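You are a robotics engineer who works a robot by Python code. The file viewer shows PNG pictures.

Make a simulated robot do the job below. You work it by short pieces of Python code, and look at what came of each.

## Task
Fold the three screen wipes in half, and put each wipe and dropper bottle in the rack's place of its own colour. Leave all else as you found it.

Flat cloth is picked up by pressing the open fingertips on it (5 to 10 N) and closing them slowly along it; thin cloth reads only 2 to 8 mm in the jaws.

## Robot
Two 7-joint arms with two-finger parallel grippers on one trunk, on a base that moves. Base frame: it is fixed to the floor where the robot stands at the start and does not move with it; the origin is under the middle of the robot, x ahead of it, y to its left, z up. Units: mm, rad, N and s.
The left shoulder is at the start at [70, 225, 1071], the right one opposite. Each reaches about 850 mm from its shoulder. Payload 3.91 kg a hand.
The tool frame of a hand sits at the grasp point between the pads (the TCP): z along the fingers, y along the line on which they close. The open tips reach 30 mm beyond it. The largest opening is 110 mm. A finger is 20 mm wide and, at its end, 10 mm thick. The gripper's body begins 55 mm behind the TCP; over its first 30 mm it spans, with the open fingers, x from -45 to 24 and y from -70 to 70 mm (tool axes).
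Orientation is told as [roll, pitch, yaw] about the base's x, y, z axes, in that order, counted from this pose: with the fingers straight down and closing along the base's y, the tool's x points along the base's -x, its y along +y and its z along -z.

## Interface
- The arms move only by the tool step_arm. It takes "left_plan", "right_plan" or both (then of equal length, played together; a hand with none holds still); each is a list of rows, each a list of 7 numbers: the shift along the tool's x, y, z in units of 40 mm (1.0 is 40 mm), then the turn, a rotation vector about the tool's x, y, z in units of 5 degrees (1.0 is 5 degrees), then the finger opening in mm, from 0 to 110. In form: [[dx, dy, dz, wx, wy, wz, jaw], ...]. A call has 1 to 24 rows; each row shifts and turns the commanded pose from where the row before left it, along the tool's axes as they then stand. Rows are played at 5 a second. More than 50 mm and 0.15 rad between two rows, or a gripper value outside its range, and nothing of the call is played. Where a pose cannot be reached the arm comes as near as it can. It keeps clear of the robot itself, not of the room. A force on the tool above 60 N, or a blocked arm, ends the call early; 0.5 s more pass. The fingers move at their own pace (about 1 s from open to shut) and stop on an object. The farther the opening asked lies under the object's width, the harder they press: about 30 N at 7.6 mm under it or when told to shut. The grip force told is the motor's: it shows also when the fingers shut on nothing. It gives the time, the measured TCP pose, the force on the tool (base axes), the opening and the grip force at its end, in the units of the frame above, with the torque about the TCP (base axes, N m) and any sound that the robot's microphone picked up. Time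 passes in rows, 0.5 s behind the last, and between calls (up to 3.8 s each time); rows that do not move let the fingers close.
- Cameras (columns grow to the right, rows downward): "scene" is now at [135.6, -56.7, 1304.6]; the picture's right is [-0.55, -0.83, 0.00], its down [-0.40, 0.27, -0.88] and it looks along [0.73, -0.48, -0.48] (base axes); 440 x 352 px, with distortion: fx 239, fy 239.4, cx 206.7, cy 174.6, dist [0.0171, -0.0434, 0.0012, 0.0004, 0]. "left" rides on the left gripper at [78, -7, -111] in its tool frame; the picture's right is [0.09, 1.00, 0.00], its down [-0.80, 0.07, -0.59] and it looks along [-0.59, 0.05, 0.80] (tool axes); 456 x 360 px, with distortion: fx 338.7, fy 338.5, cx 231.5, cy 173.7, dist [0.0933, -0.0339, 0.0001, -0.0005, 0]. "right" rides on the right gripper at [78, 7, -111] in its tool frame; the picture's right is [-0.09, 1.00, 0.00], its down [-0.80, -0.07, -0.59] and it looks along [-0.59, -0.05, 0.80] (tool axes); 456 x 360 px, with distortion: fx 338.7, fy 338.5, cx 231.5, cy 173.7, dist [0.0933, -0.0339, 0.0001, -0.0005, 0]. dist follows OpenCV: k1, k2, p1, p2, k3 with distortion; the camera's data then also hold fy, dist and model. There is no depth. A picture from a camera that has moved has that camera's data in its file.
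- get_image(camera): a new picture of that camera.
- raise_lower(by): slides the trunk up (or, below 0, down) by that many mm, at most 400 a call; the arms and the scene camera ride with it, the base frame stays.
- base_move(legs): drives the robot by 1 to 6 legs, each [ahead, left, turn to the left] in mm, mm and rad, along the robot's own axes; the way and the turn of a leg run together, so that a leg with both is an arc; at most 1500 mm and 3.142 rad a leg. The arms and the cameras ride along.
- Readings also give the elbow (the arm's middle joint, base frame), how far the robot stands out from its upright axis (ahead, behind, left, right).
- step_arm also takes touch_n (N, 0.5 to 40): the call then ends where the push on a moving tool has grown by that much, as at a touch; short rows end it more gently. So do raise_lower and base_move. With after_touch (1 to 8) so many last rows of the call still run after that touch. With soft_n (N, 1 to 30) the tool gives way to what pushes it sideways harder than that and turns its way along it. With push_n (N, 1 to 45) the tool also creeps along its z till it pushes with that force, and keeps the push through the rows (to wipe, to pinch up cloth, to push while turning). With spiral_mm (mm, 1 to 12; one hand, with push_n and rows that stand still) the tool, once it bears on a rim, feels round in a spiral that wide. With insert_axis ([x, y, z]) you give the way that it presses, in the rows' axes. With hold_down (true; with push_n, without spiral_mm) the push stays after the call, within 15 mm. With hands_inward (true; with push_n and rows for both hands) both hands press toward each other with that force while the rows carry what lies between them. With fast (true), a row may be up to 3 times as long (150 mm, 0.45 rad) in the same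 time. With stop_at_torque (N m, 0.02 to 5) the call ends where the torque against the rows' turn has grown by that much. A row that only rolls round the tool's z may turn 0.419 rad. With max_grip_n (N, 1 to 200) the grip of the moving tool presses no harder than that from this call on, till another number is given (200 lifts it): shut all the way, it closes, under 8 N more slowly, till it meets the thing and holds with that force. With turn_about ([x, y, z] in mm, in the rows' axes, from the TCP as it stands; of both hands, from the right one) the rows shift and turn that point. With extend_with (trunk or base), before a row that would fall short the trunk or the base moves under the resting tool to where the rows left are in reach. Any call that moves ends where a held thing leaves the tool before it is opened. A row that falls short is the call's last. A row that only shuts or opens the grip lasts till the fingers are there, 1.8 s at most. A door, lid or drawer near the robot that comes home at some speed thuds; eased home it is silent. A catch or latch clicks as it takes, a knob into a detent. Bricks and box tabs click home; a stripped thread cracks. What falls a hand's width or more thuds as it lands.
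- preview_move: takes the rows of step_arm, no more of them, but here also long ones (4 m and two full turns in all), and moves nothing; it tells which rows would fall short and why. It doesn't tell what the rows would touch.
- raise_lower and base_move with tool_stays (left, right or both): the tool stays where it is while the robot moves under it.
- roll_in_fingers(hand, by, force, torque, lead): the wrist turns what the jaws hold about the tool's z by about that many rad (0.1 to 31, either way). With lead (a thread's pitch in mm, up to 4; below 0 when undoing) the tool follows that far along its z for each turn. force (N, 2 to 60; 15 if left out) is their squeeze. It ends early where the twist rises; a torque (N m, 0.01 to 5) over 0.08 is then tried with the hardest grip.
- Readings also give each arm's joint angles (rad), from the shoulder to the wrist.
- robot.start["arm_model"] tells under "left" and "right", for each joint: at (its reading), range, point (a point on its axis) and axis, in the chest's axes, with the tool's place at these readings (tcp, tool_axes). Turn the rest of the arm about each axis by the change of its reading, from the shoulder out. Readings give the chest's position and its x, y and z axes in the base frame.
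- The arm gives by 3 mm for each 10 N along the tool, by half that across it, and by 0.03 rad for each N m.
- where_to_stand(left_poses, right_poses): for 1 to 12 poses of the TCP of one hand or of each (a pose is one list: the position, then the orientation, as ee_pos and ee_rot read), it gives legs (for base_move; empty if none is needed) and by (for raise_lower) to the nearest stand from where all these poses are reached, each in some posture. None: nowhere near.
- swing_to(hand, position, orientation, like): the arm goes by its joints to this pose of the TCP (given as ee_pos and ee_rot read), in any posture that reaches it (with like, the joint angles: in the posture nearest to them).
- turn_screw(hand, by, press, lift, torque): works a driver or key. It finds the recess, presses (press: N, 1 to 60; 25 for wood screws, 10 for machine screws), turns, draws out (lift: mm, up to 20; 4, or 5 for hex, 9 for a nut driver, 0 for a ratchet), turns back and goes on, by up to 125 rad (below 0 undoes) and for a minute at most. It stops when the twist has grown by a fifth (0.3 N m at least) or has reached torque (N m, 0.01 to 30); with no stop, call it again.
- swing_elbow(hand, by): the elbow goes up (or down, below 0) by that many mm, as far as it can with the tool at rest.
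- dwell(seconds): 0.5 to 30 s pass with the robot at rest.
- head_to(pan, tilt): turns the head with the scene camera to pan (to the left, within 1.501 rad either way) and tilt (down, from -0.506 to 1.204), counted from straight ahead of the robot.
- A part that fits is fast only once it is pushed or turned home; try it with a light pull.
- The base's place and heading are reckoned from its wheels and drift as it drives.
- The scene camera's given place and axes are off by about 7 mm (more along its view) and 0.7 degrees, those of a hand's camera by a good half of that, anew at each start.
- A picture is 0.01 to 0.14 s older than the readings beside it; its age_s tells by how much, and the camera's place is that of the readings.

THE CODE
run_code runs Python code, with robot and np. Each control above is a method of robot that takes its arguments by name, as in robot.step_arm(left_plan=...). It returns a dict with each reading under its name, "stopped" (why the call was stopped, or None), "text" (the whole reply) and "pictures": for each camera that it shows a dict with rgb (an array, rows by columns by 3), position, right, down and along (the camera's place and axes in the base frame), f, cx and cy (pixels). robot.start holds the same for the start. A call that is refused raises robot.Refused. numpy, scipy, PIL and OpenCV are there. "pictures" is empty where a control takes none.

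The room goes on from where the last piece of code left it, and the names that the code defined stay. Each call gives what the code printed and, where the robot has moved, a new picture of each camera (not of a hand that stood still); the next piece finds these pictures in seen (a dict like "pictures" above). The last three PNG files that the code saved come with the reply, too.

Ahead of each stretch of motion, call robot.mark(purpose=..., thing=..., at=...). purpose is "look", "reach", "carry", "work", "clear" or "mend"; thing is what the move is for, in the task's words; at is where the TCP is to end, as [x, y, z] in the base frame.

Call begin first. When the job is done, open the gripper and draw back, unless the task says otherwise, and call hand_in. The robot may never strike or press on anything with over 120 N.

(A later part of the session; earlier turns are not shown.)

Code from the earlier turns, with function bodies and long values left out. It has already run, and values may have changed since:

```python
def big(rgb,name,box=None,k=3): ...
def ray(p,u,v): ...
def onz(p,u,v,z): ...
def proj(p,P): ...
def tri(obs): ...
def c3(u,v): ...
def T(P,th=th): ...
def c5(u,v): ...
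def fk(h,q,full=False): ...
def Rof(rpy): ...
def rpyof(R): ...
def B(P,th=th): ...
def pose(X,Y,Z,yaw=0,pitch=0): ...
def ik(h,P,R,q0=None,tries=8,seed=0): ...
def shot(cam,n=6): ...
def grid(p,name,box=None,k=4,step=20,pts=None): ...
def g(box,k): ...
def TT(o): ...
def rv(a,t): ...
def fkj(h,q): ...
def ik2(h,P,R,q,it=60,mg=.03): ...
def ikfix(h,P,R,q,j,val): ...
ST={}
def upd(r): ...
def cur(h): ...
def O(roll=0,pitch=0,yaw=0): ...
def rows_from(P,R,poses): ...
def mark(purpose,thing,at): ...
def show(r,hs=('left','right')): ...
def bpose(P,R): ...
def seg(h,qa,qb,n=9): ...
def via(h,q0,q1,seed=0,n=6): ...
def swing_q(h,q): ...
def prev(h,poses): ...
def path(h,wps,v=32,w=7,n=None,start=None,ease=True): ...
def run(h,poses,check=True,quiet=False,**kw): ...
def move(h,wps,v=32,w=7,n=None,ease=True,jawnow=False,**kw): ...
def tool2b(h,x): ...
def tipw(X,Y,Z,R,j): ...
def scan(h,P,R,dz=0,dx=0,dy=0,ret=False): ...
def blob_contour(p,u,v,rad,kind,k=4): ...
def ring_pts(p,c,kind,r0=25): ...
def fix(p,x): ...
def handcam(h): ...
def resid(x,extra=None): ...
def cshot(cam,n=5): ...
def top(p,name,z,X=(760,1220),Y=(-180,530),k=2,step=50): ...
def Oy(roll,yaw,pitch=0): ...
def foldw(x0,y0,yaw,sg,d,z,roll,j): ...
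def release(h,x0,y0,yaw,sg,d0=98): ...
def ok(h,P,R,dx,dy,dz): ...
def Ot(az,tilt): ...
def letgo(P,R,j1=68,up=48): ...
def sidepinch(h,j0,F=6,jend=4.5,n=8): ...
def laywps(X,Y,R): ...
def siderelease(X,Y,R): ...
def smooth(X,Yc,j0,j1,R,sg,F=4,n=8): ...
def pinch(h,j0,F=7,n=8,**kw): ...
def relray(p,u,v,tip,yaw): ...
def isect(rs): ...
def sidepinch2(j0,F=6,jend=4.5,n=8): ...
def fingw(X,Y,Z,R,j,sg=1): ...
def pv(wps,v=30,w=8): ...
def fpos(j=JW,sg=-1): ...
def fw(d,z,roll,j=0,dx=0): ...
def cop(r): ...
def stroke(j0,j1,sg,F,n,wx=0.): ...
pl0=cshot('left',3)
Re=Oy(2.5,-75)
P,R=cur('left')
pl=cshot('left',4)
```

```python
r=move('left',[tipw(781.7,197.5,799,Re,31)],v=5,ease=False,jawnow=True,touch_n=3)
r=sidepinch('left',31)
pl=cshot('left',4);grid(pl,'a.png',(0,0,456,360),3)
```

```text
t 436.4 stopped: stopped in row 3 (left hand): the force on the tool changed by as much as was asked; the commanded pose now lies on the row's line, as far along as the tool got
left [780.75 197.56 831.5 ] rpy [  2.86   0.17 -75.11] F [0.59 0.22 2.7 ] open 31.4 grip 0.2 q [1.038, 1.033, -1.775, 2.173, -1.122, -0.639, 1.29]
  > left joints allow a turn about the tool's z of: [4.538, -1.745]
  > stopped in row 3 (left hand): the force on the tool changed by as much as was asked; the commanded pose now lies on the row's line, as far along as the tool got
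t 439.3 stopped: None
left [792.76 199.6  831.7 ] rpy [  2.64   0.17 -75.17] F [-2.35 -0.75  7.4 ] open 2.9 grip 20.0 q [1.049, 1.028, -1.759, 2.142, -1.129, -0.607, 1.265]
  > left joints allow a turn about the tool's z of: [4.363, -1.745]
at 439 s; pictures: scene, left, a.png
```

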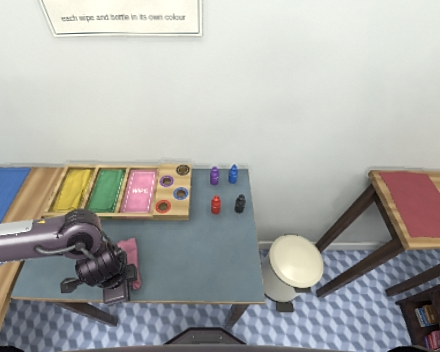

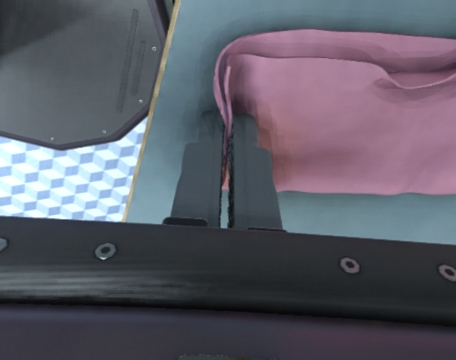

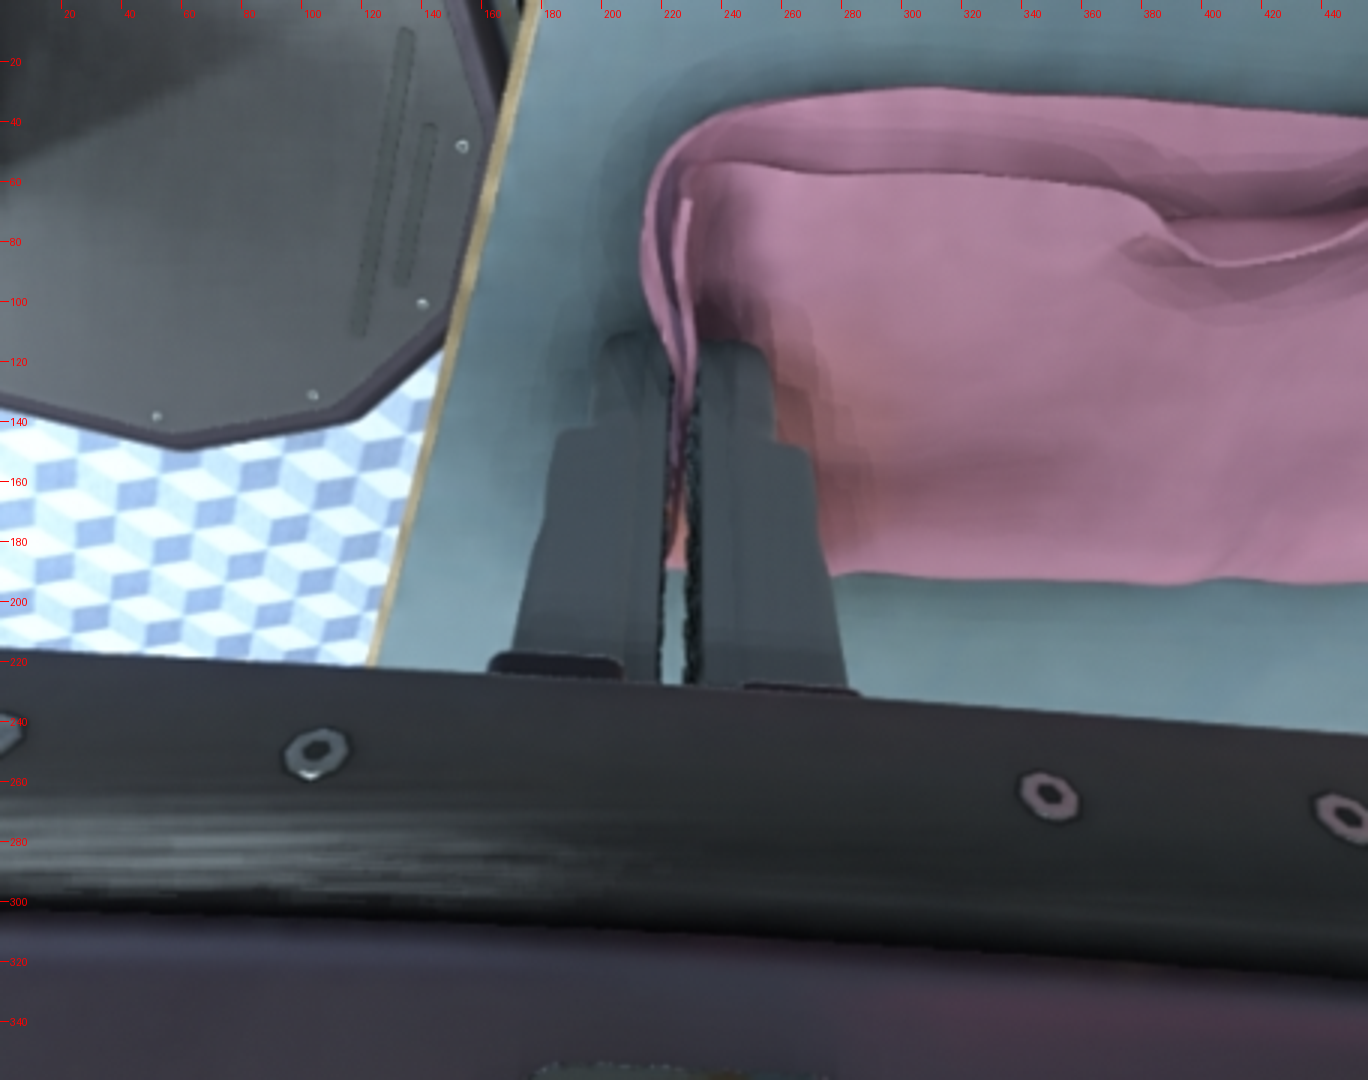

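```python
Rt=Oy(32,-90.9)
wps=[tipw(800,202,842,Oy(4,-75),0),tipw(826,208,892,Oy(7,-76),0),tipw(872,219,936,Oy(10,-78),0),tipw(955,220,972,Oy(15,-85),0),tipw(1070,215,976,Oy(25,-90.9),0),tipw(1150,214,966,Rt,0)]
pv(wps+[tipw(1168,214,945,Rt,0),tipw(1120,214,900,Rt,0),tipw(1040,214,820,Rt,0)])
mark('carry','pink wipe',tipw(1040,214,820,Rt,0)[0])
r=move('left',wps,v=22,w=5)
pl=cshot('left',4);ps=cshot('scene',8)
grid(pl,'a.png',(0,0,456,360),3)
grid(ps,'b.png',(80,105,180,215),10)
```

```text
every row is in reach
t 445.3 stopped: None
left [1133.65  211.13  990.3 ] rpy [ 32.31  -0.11 -90.87] F [-0.09  1.22  0.  ] open 2.8 grip 19.2 q [1.623, 0.791, -1.861, 1.583, -0.895, -0.354, 0.709]
  > left joints allow a turn about the tool's z of: [4.014, -5.585]
at 446 s; pictures: scene, left, a.png, b.png
```

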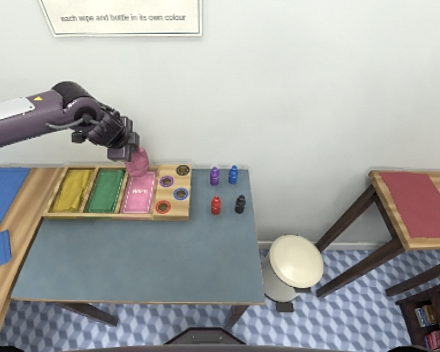

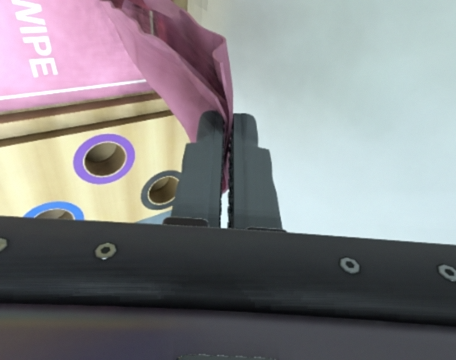

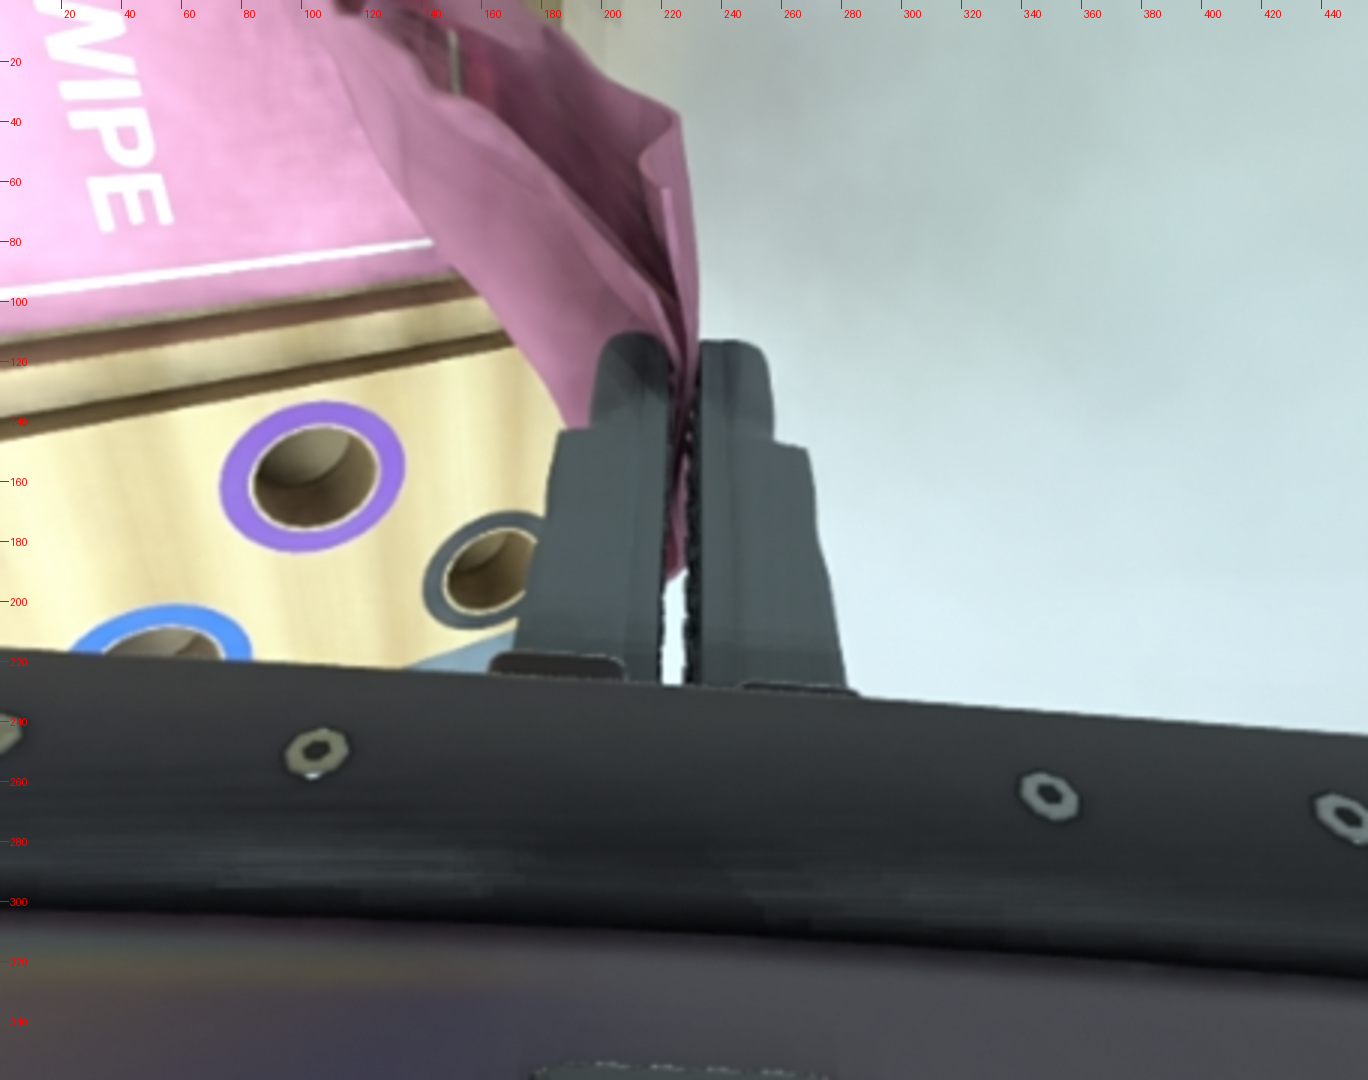

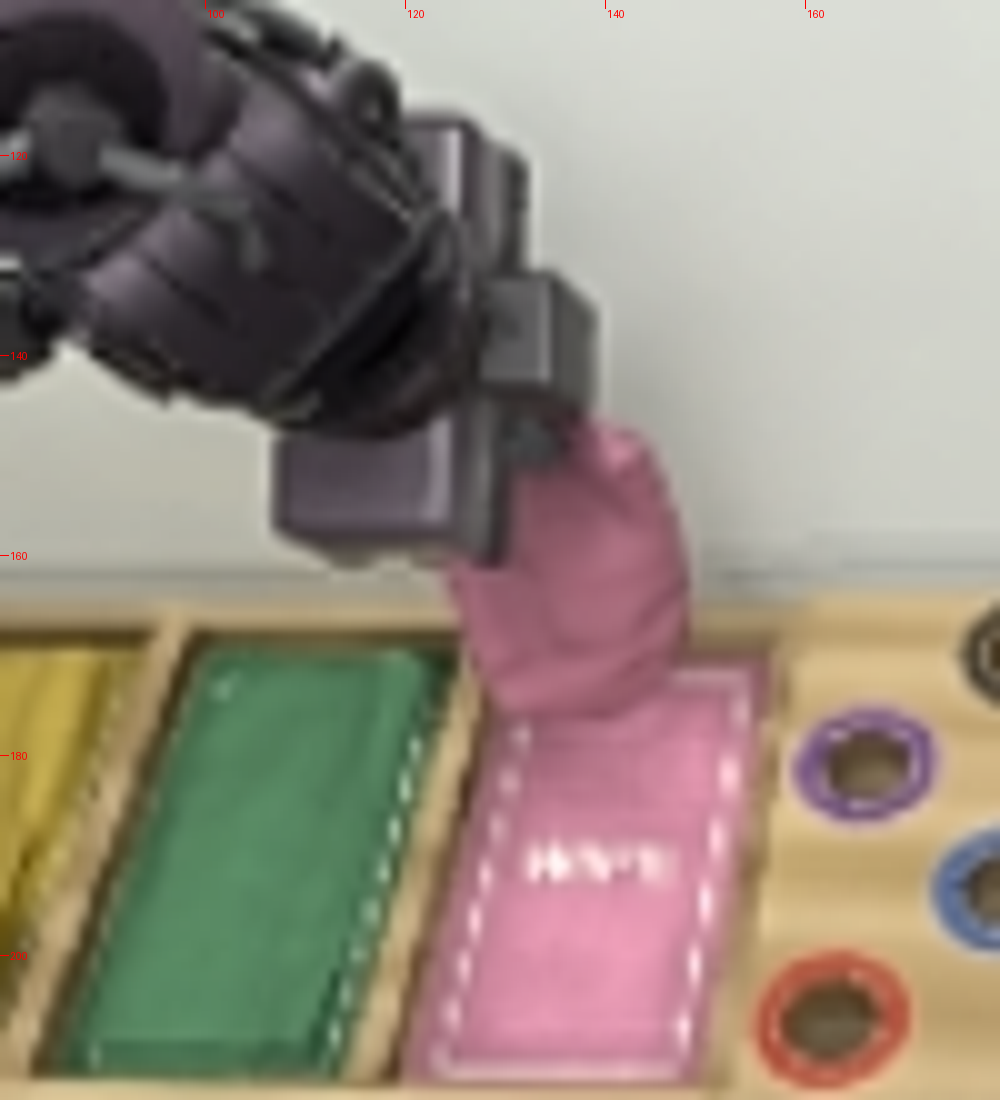

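```python
for uv in [(129.5,176),(140,176),(147,170),(148.5,164),(124.5,161)]:
    print(uv,[T(onz(ps,*uv,z)).round(0).tolist() for z in (825,840,860,880)])
for uv in [(110,0),(112,30),(145,30),(155,32),(180,0),(200,25),(226,38),(160,10)]:
    print('h',uv,[T(onz(pl,*uv,z)).round(0).tolist() for z in (825,850,880,920)])
P,R=cur('left');print(P+30*R[:,2])
```

```text
(129.5, 176) [[1148.0, 255.0, 825.0], [1137.0, 249.0, 840.0], [1121.0, 242.0, 860.0], [1106.0, 234.0, 880.0]]
(140, 176) [[1148.0, 219.0, 825.0], [1137.0, 214.0, 840.0], [1121.0, 207.0, 860.0], [1106.0, 200.0, 880.0]]
(147, 170) [[1175.0, 198.0, 825.0], [1163.0, 194.0, 840.0], [1147.0, 187.0, 860.0], [1131.0, 181.0, 880.0]]
(148.5, 164) [[1203.0, 197.0, 825.0], [1191.0, 192.0, 840.0], [1173.0, 186.0, 860.0], [1156.0, 180.0, 880.0]]
(124.5, 161) [[1218.0, 287.0, 825.0], [1205.0, 281.0, 840.0], [1187.0, 272.0, 860.0], [1170.0, 263.0, 880.0]]
h (110, 0) [[1143.0, 238.0, 825.0], [1137.0, 244.0, 850.0], [1128.0, 250.0, 880.0], [1118.0, 258.0, 920.0]]
h (112, 30) [[1142.0, 220.0, 825.0], [1135.0, 227.0, 850.0], [1127.0, 235.0, 880.0], [1117.0, 247.0, 920.0]]
h (145, 30) [[1165.0, 218.0, 825.0], [1156.0, 226.0, 850.0], [1146.0, 234.0, 880.0], [1131.0, 246.0, 920.0]]
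h (155, 32) [[1173.0, 216.0, 825.0], [1163.0, 224.0, 850.0], [1152.0, 233.0, 880.0], [1136.0, 245.0, 920.0]]
h (180, 0) [[1194.0, 237.0, 825.0], [1182.0, 243.0, 850.0], [1168.0, 249.0, 880.0], [1149.0, 258.0, 920.0]]
h (200, 25) [[1211.0, 219.0, 825.0], [1197.0, 226.0, 850.0], [1181.0, 235.0, 880.0], [1160.0, 246.0, 920.0]]
h (226, 38) [[1236.0, 207.0, 825.0], [1220.0, 215.0, 850.0], [1201.0, 225.0, 880.0], [1176.0, 239.0, 920.0]]
h (160, 10) [[1178.0, 231.0, 825.0], [1168.0, 237.0, 850.0], [1156.0, 244.0, 880.0], [1139.0, 254.0, 920.0]]
[1149.68  210.84  964.95]
at 446 s; pictures: none, as the robot has not moved
```

```python
Rt=Oy(38,-90.9)
r=move('left',[tipw(1174,212,962,Rt,0),tipw(1181,212,951,Rt,0),tipw(1174,212,942,Rt,0),tipw(1154,212,934,Rt,0),tipw(1133,212,920,Rt,0)],v=8,w=4)
pl=cshot('left',4);ps=cshot('scene',8)
grid(pl,'a.png',(0,0,456,360),3)
grid(ps,'b.png',(100,130,170,215),12)
```

```text
t 450.0 stopped: None
left [1117.38  216.07  943.1 ] rpy [ 37.87   0.17 -90.7 ] F [ 0.92 -0.02 -0.9 ] open 2.8 grip 19.5 q [1.536, 0.848, -1.941, 1.669, -0.663, -0.511, 0.646]
  > left joints allow a turn about the tool's z of: [4.014, -4.887]
at 450 s; pictures: scene, left, a.png, b.png
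```

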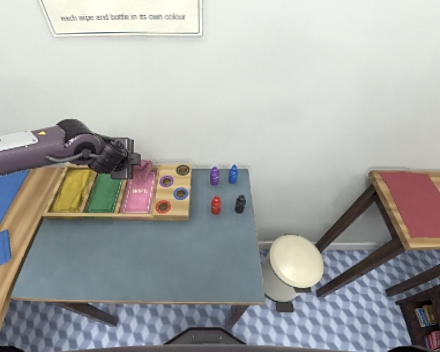

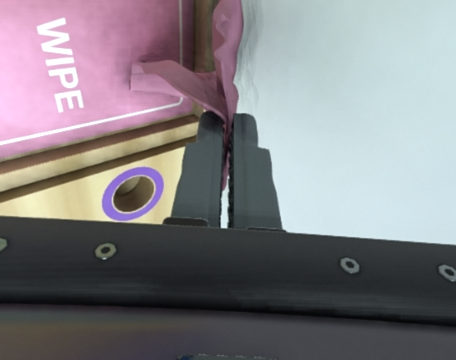

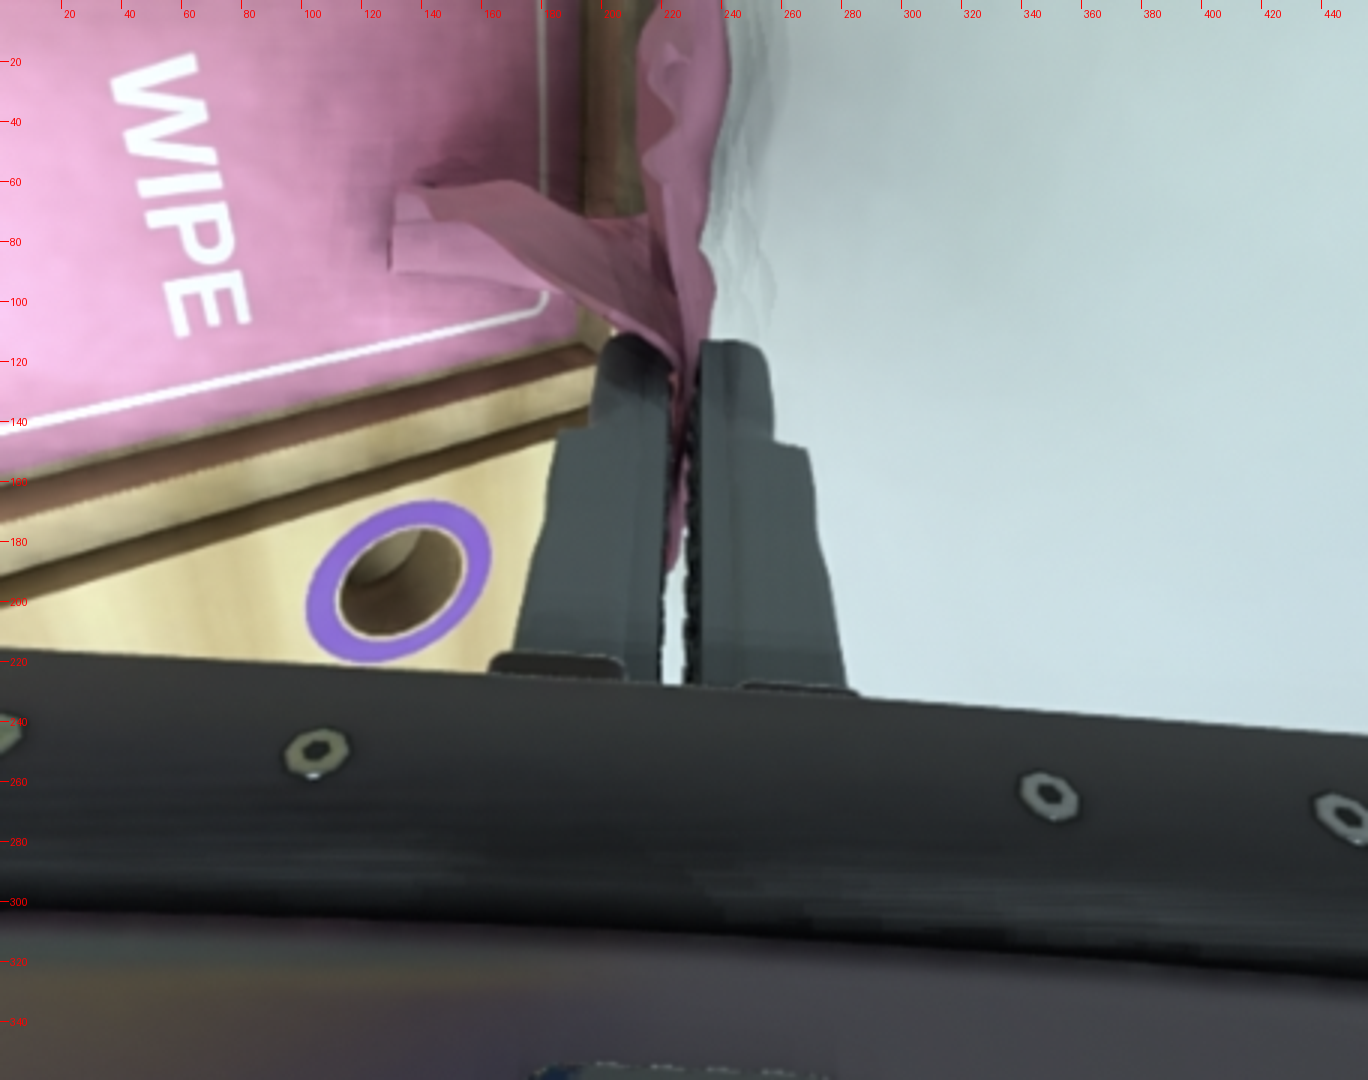

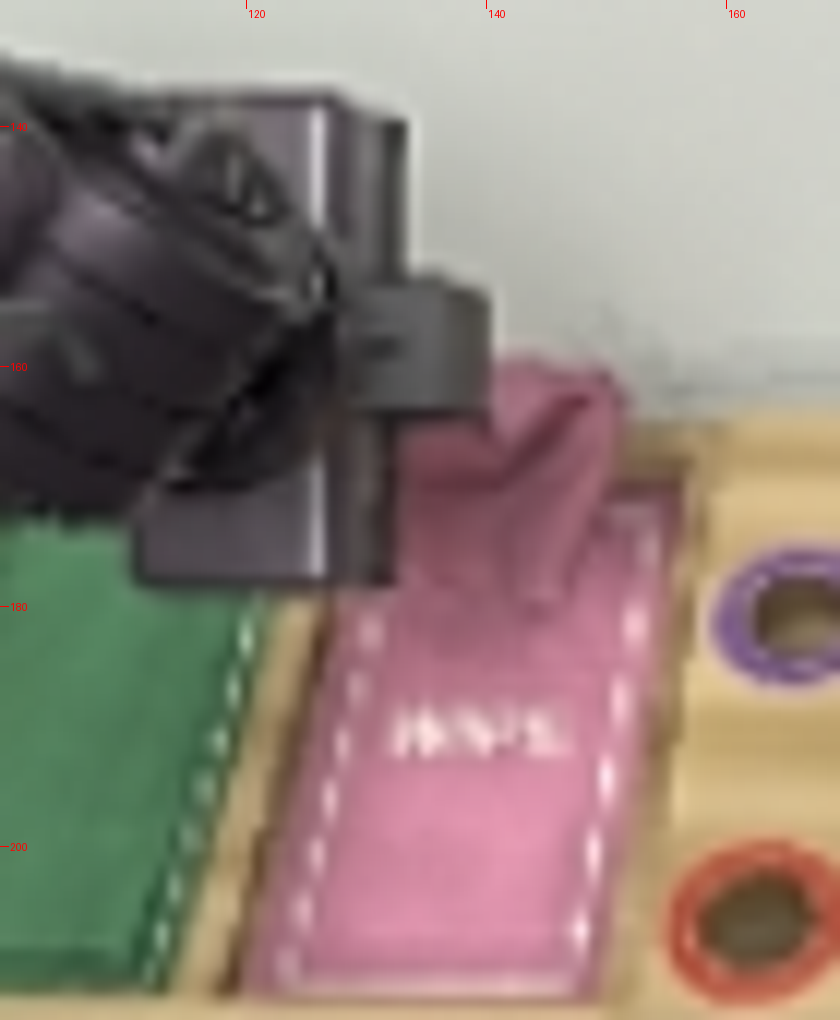

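```python
Rv=Oy(-8,-270.9)
wps=[tipw(1128,214,955,Oy(25,-95),0),tipw(1095,215,978,Oy(10,-125),0),tipw(1020,217,980,Oy(0,-200),0),tipw(958,217,970,Oy(-4,-265),0),tipw(950,217,950,Oy(-4,-270.9),0)]
pv(wps+[tipw(1020,217,932,Rv,0),tipw(1082,217,858,Rv,0),tipw(1148,217,818,Oy(-10,-270.9),0),tipw(1170,217,818,Oy(-25,-270.9),8)])
mark('mend','pink wipe',tipw(1148,217,818,Rv,0)[0])
r=move('left',wps,v=20,w=8)
pl=cshot('left',4);ps=cshot('scene',8)
grid(pl,'a.png',(0,0,456,360),3)
grid(ps,'b.png',(70,160,170,270),10)
```

```text
every row is in reach
t 457.1 stopped: None
left [948.51 219.07 980.  ] rpy [-4.13  0.17 88.81] F [-0.12  0.94  0.9 ] open 2.8 grip 19.5 q [1.979, 0.857, -2.218, 1.988, -1.124, 0.047, -2.089]
  > left joints allow a turn about the tool's z of: [0.873, -5.061]
at 458 s; pictures: scene, left, a.png, b.png
```

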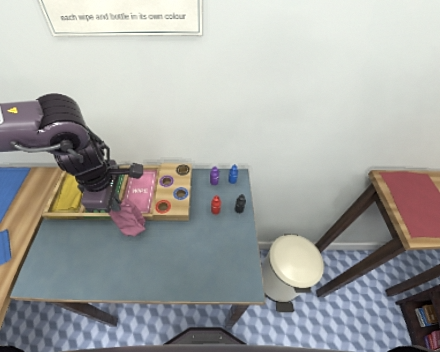

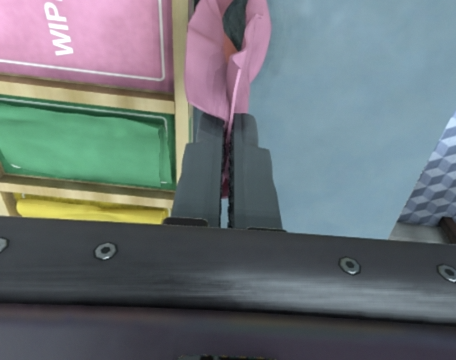

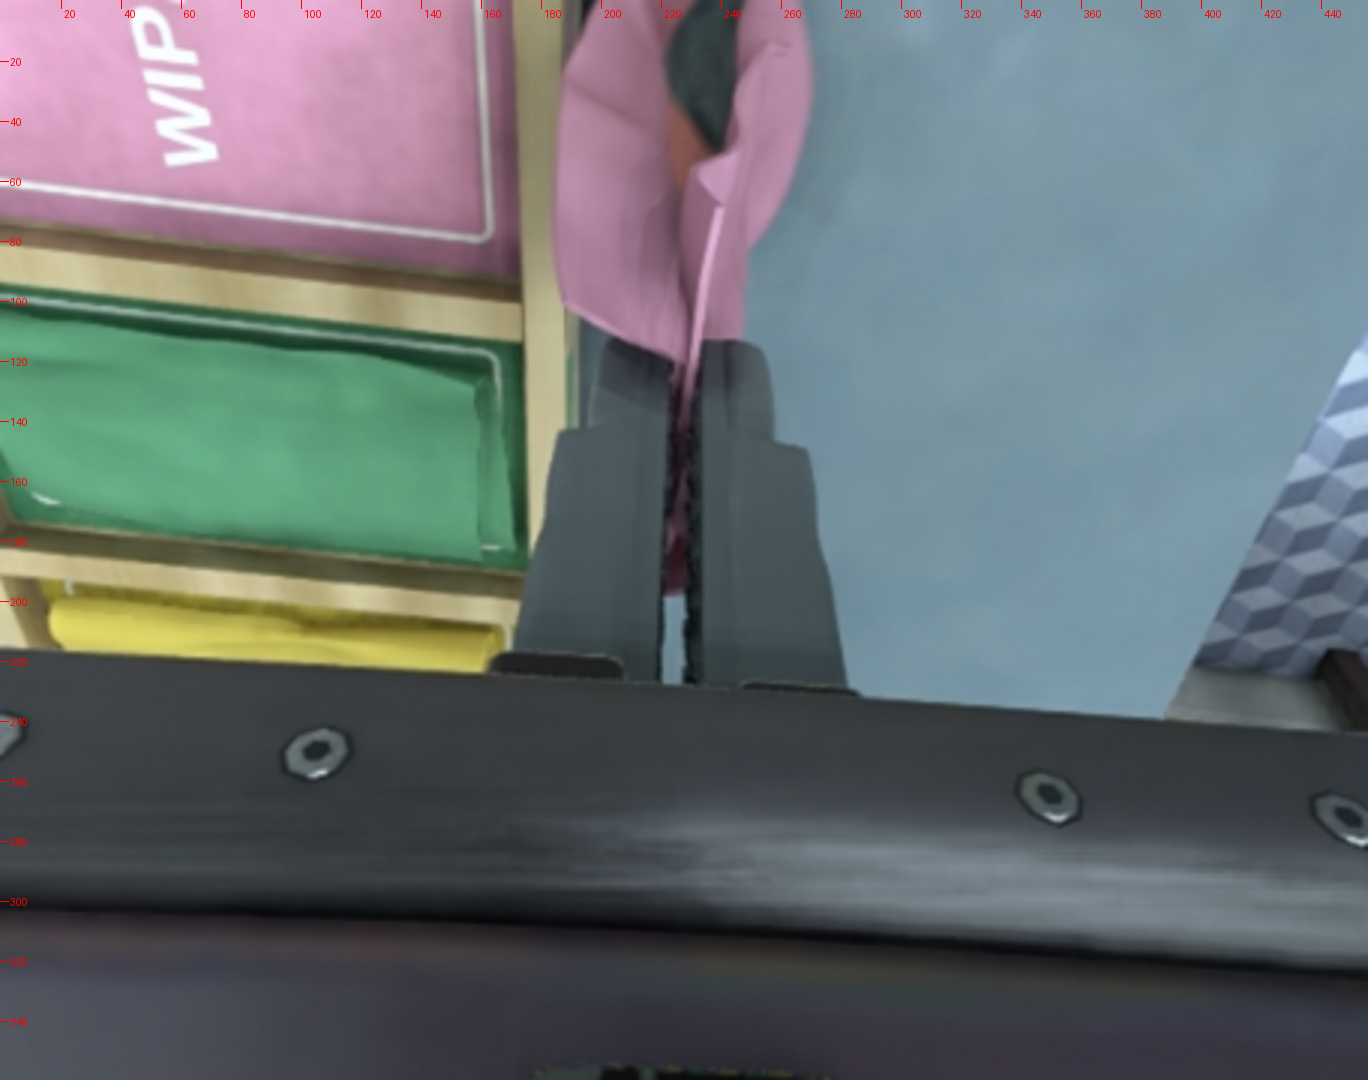

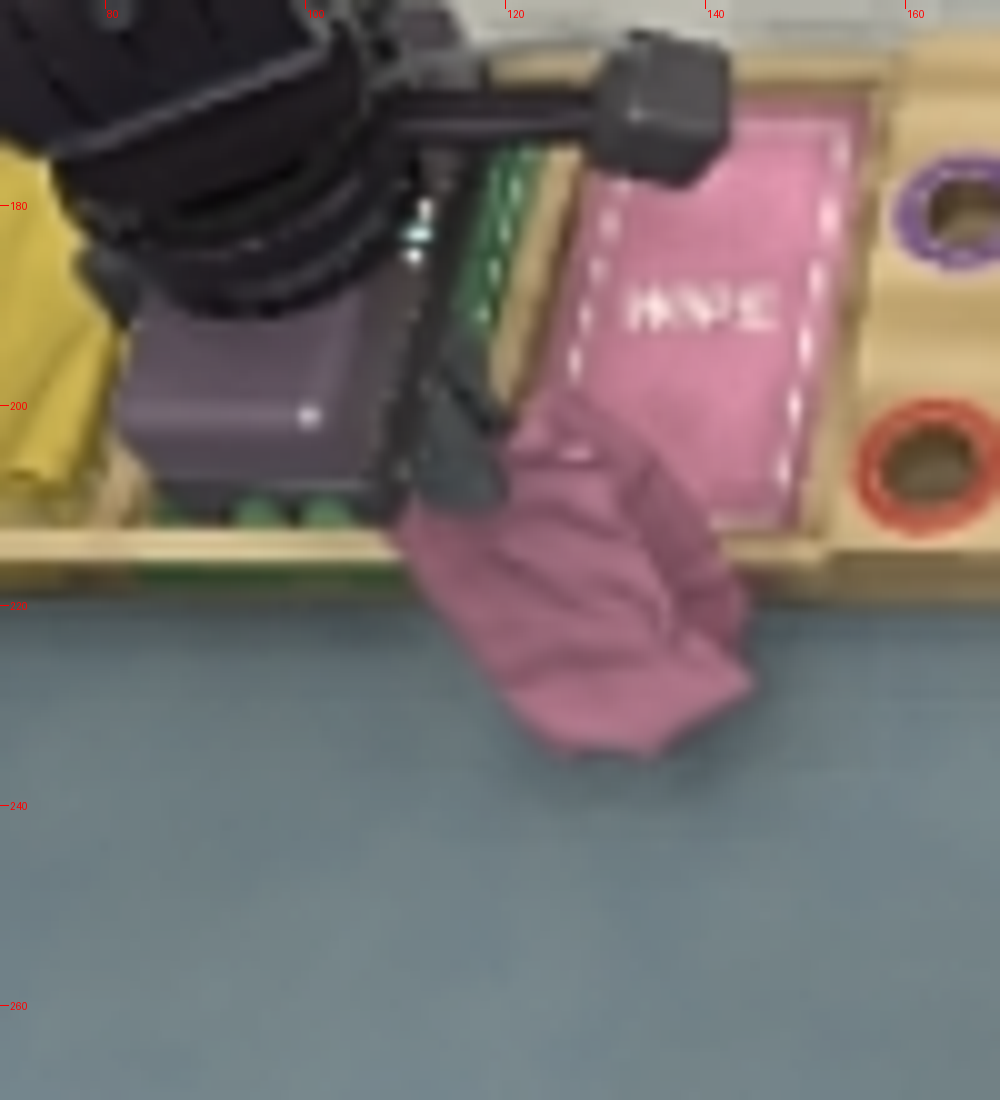

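```python
r=move('left',[tipw(964,218,941,Oy(-5,-270.9),0),tipw(995,218,935,Rv,0),tipw(1020,218,924,Rv,0),tipw(1040,218,905,Rv,0)],v=9,w=4)
pl=cshot('left',4);ps=cshot('scene',8)
grid(pl,'a.png',(0,0,456,360),3)
grid(ps,'b.png',(95,160,170,240),13)
```

```text
t 462.5 stopped: None
left [1033.96  214.34  933.8 ] rpy [-7.91  0.   89.09] F [ 0.28 -0.03 -1.2 ] open 2.8 grip 19.1 q [1.812, 0.677, -2.215, 1.635, -0.984, 0.044, -2.21]
  > left joints allow a turn about the tool's z of: [0.873, -5.411]
at 462 s; pictures: scene, left, a.png, b.png
```

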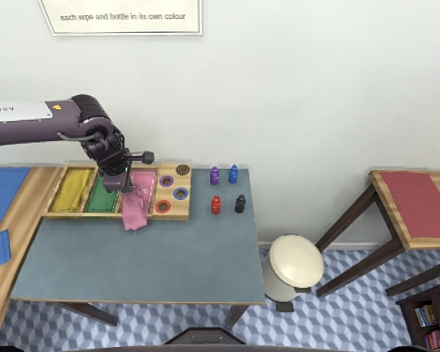

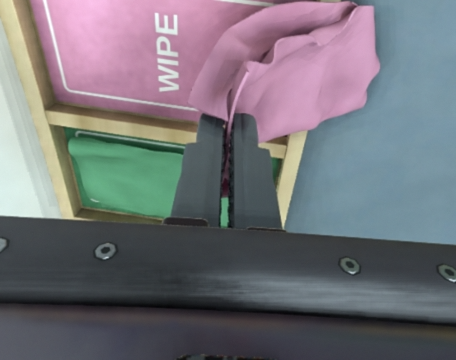

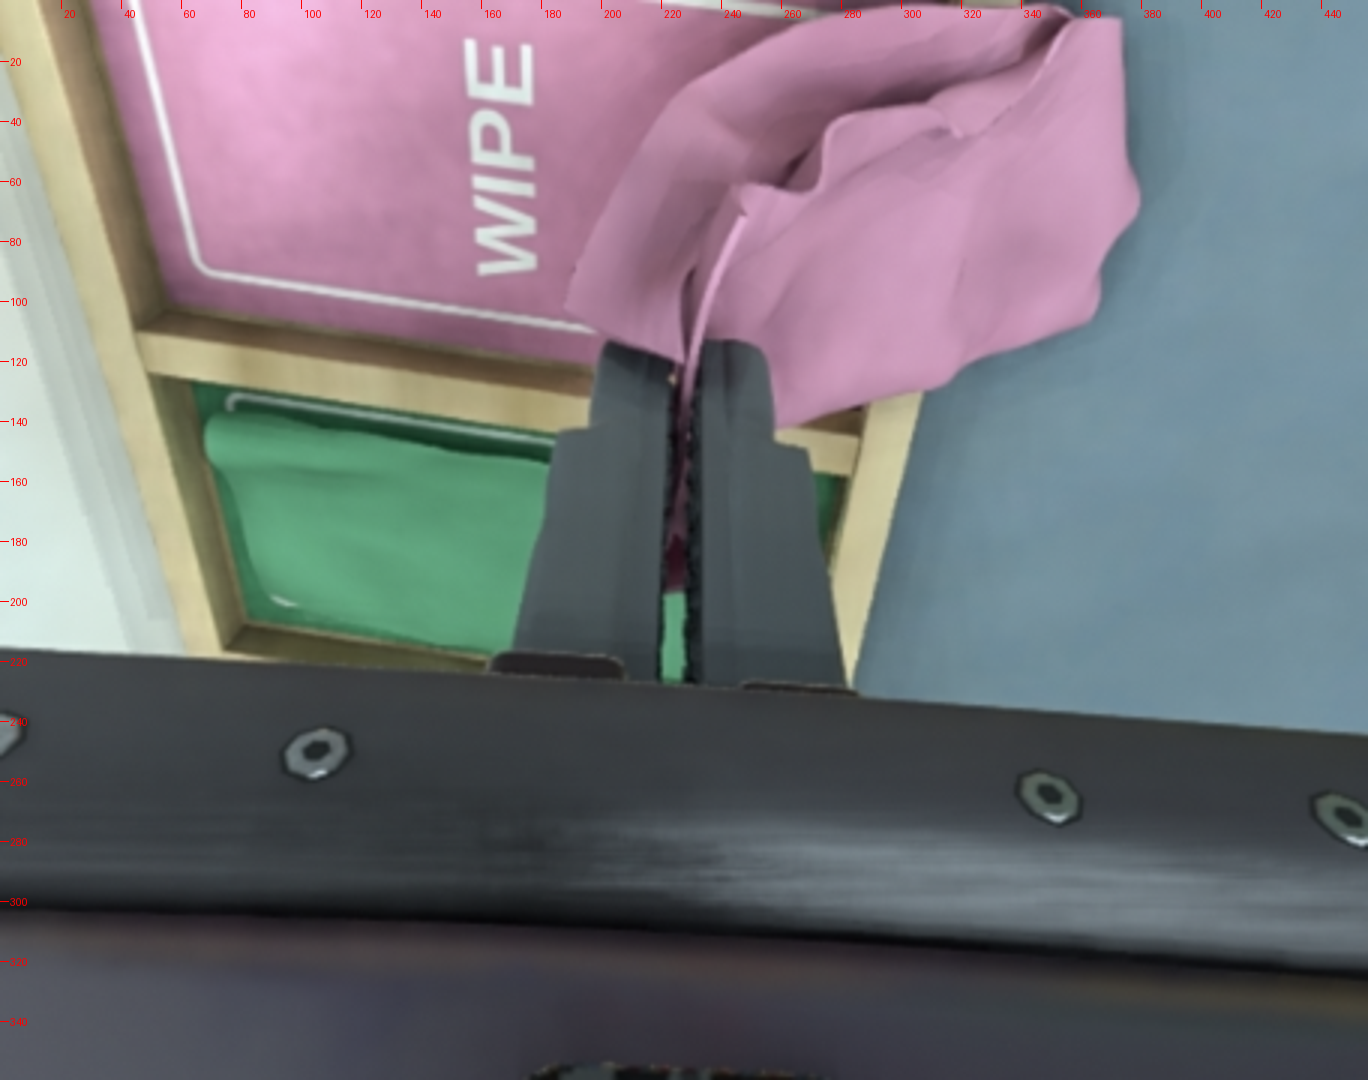

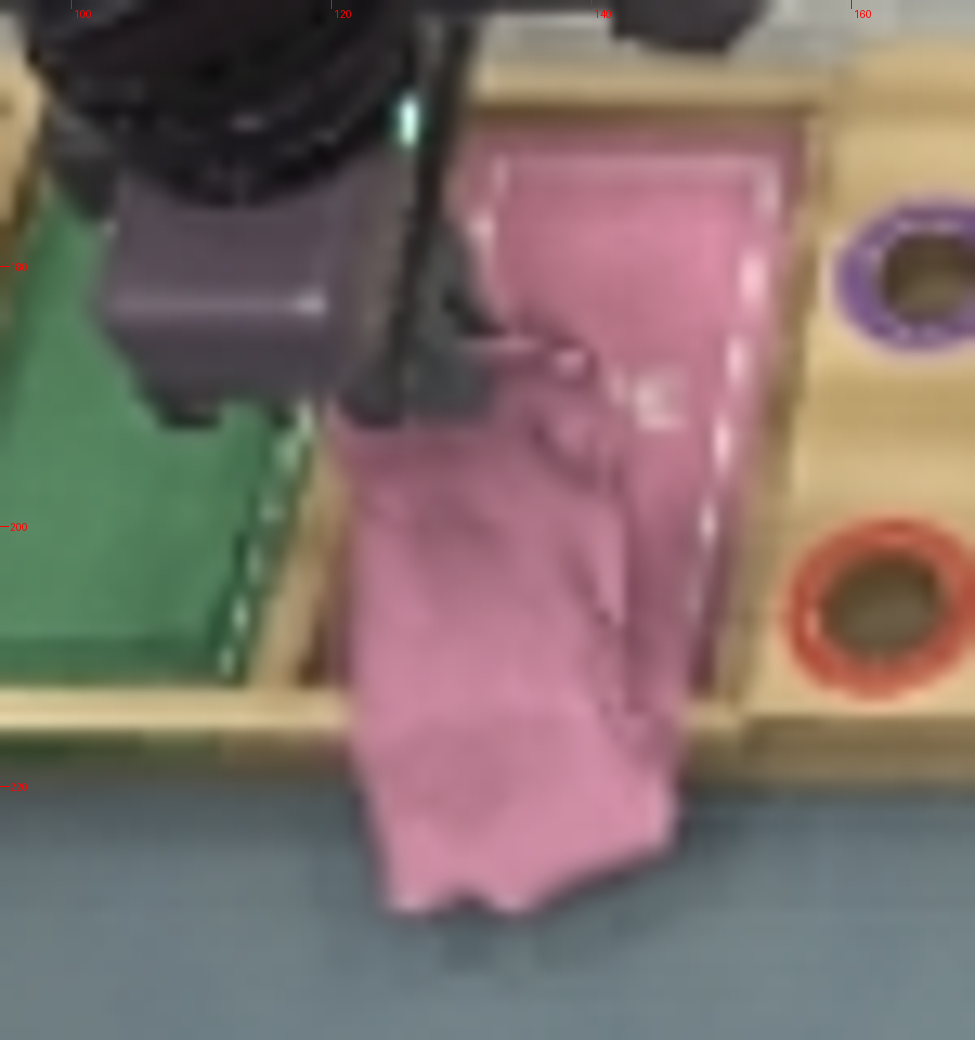

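```python
Rv2=Oy(-12,-270.9)
r=move('left',[tipw(1062,218,880,Rv,0),tipw(1090,218,853,Rv2,0),tipw(1118,218,833,Rv2,0),tipw(1142,218,824,Rv2,0)],v=10,w=4)
pl=cshot('left',4);ps=cshot('scene',8)
grid(pl,'a.png',(0,0,456,360),3)
grid(ps,'b.png',(95,150,170,230),13)
top(pl,'c.png',816,X=(980,1210),Y=(140,300),k=5,step=20)
P,R=cur('left');print(P+30*R[:,2])
```

```text
t 466.4 stopped: None
left [1136.36  220.95  855.3 ] rpy [-12.03  -0.17  89.27] F [-0.84  0.09  0.1 ] open 2.8 grip 20.0 q [1.52, 0.412, -2.192, 1.028, -0.817, 0.129, -2.409]
  > left joints allow a turn about the tool's z of: [0.873, -6.283]
[1142.62  220.95  825.96]
at 466 s; pictures: scene, left, a.png, b.png, c.png
```

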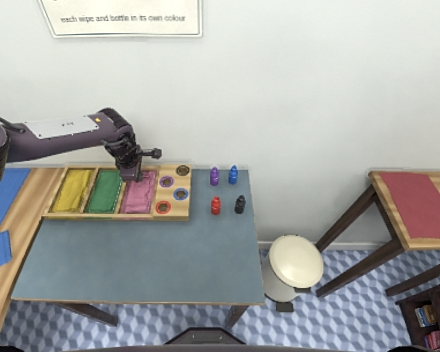

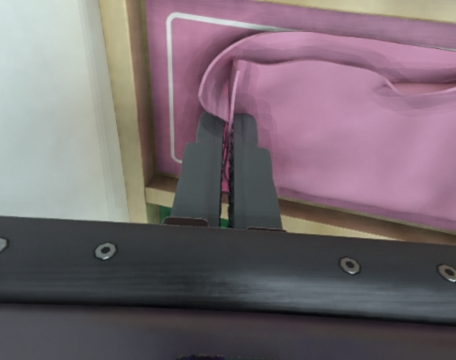

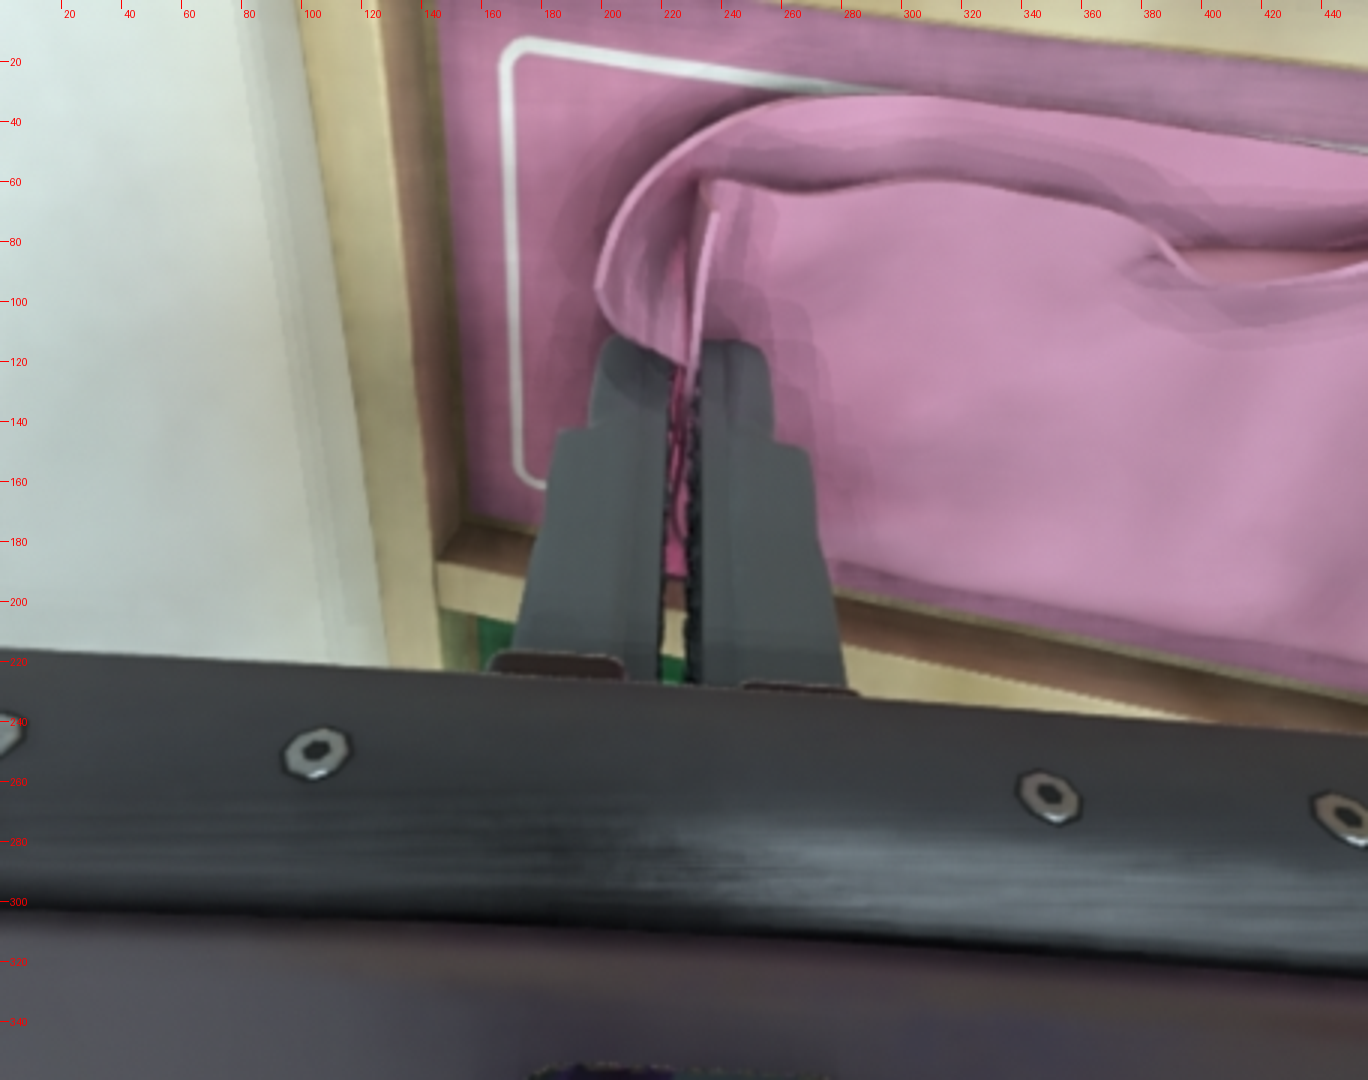

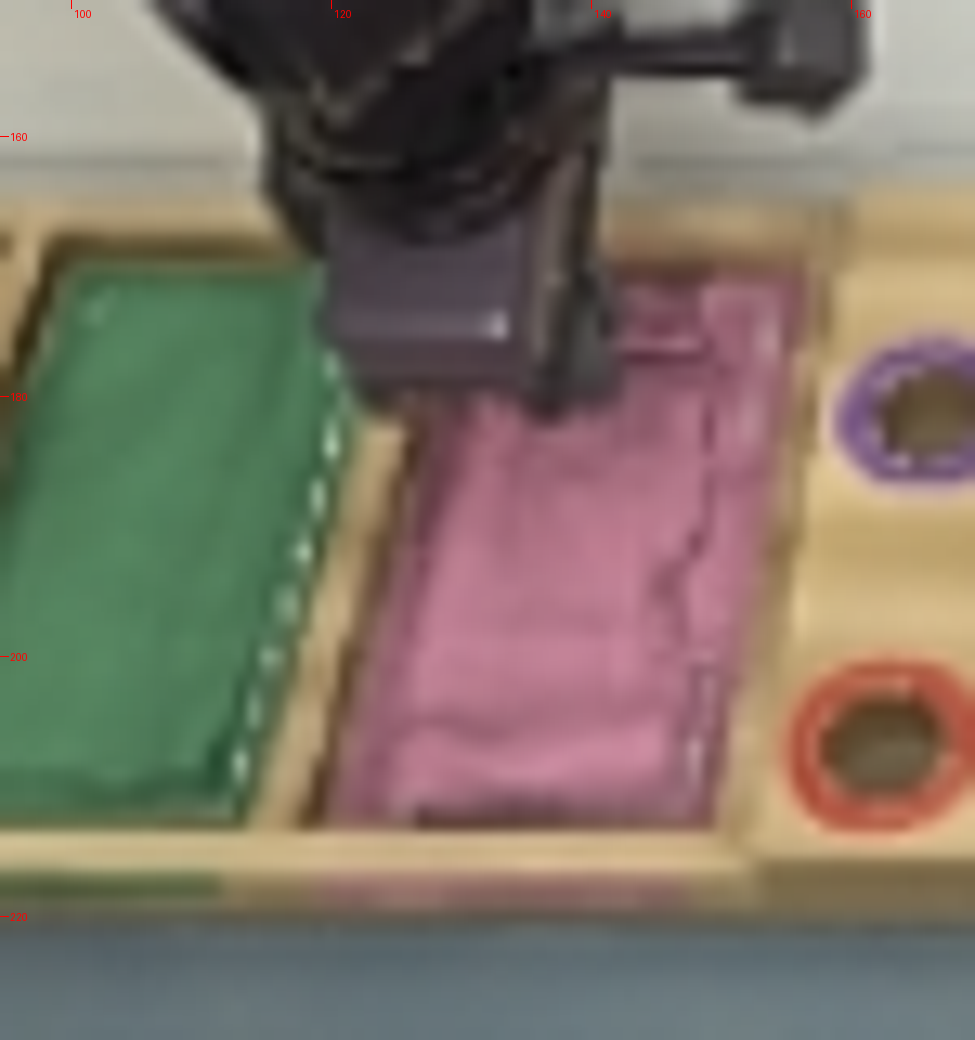

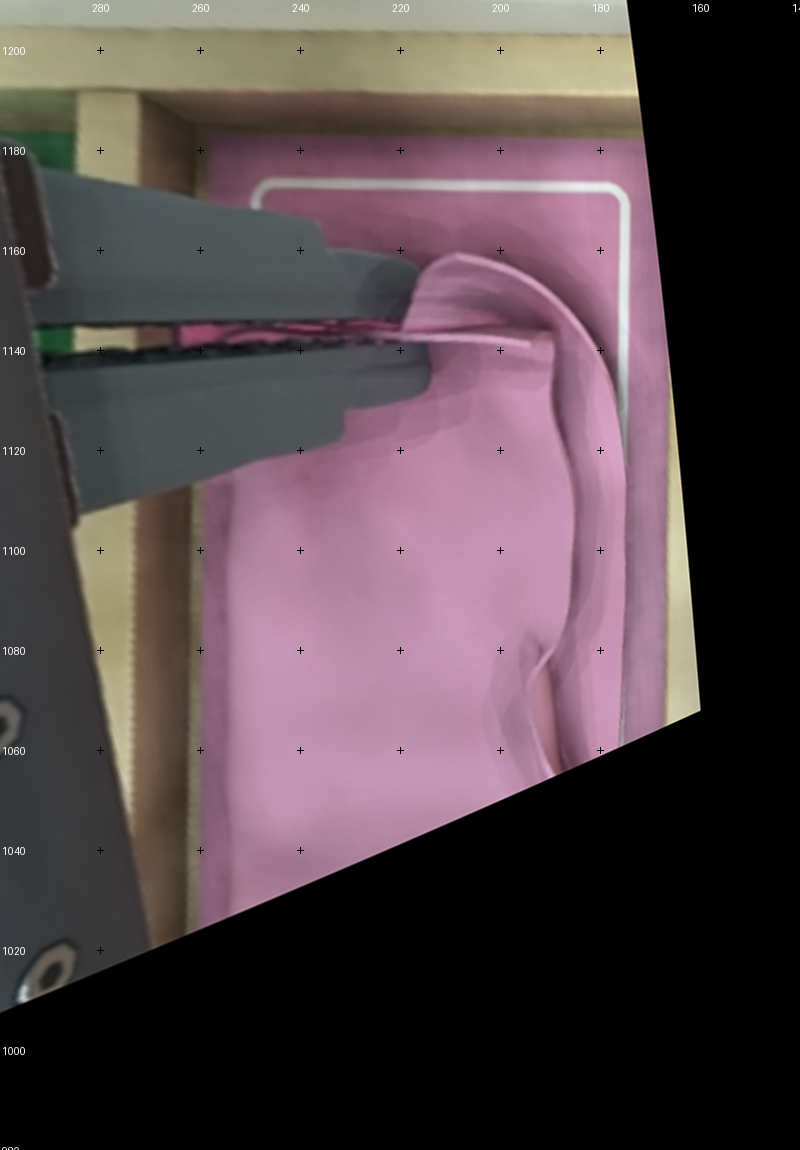

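```python
Rv3=Oy(-20,-270.9)
mark('clear','pink wipe',(1120,215,900))
r=move('left',[tipw(1144,219,817,Rv2,0)],v=4,ease=False,quiet=True);P,R=cur('left');print(P+30*R[:,2])
ps1=[tipw(1144,219,817,Rv2,8),tipw(1144,219,817.5,Rv2,10)]+[fingw(x,218,817.5,Oy(-t,-270.9),10,1) for x,t in [(1142,13),(1146,15),(1150,17),(1154,19),(1158,20),(1161,20)]]+[fingw(1162,218,822,Rv3,10,1),fingw(1161,218,836,Rv3,10,1)]
ps2=path('left',[tipw(1150,216,858,Oy(-15,-270.9),10),tipw(1112,212,868,Oy(-5,-270.9),6)],v=16,w=6,start=ps1[-1],ease=False)
r=run('left',ps1+ps2)
pl=cshot('left',4);ps=cshot('scene',8)
grid(pl,'a.png',(0,0,456,360),3)
grid(ps,'b.png',(95,150,170,230),13)
top(pl,'c.png',814,X=(980,1210),Y=(140,300),k=5,step=20)
```

```text
[1143.26  217.32  815.66]
t 471.2 stopped: None
left [1109.3   212.85  898.9 ] rpy [-4.76 -0.23 88.75] F [-0.16  0.51  0.5 ] open 6.2 grip 0.3 q [1.625, 0.438, -2.175, 1.129, -0.99, 0.222, -2.396]
  > left joints allow a turn about the tool's z of: [0.873, -5.76]
at 471 s; pictures: scene, left, a.png, b.png, c.png
```

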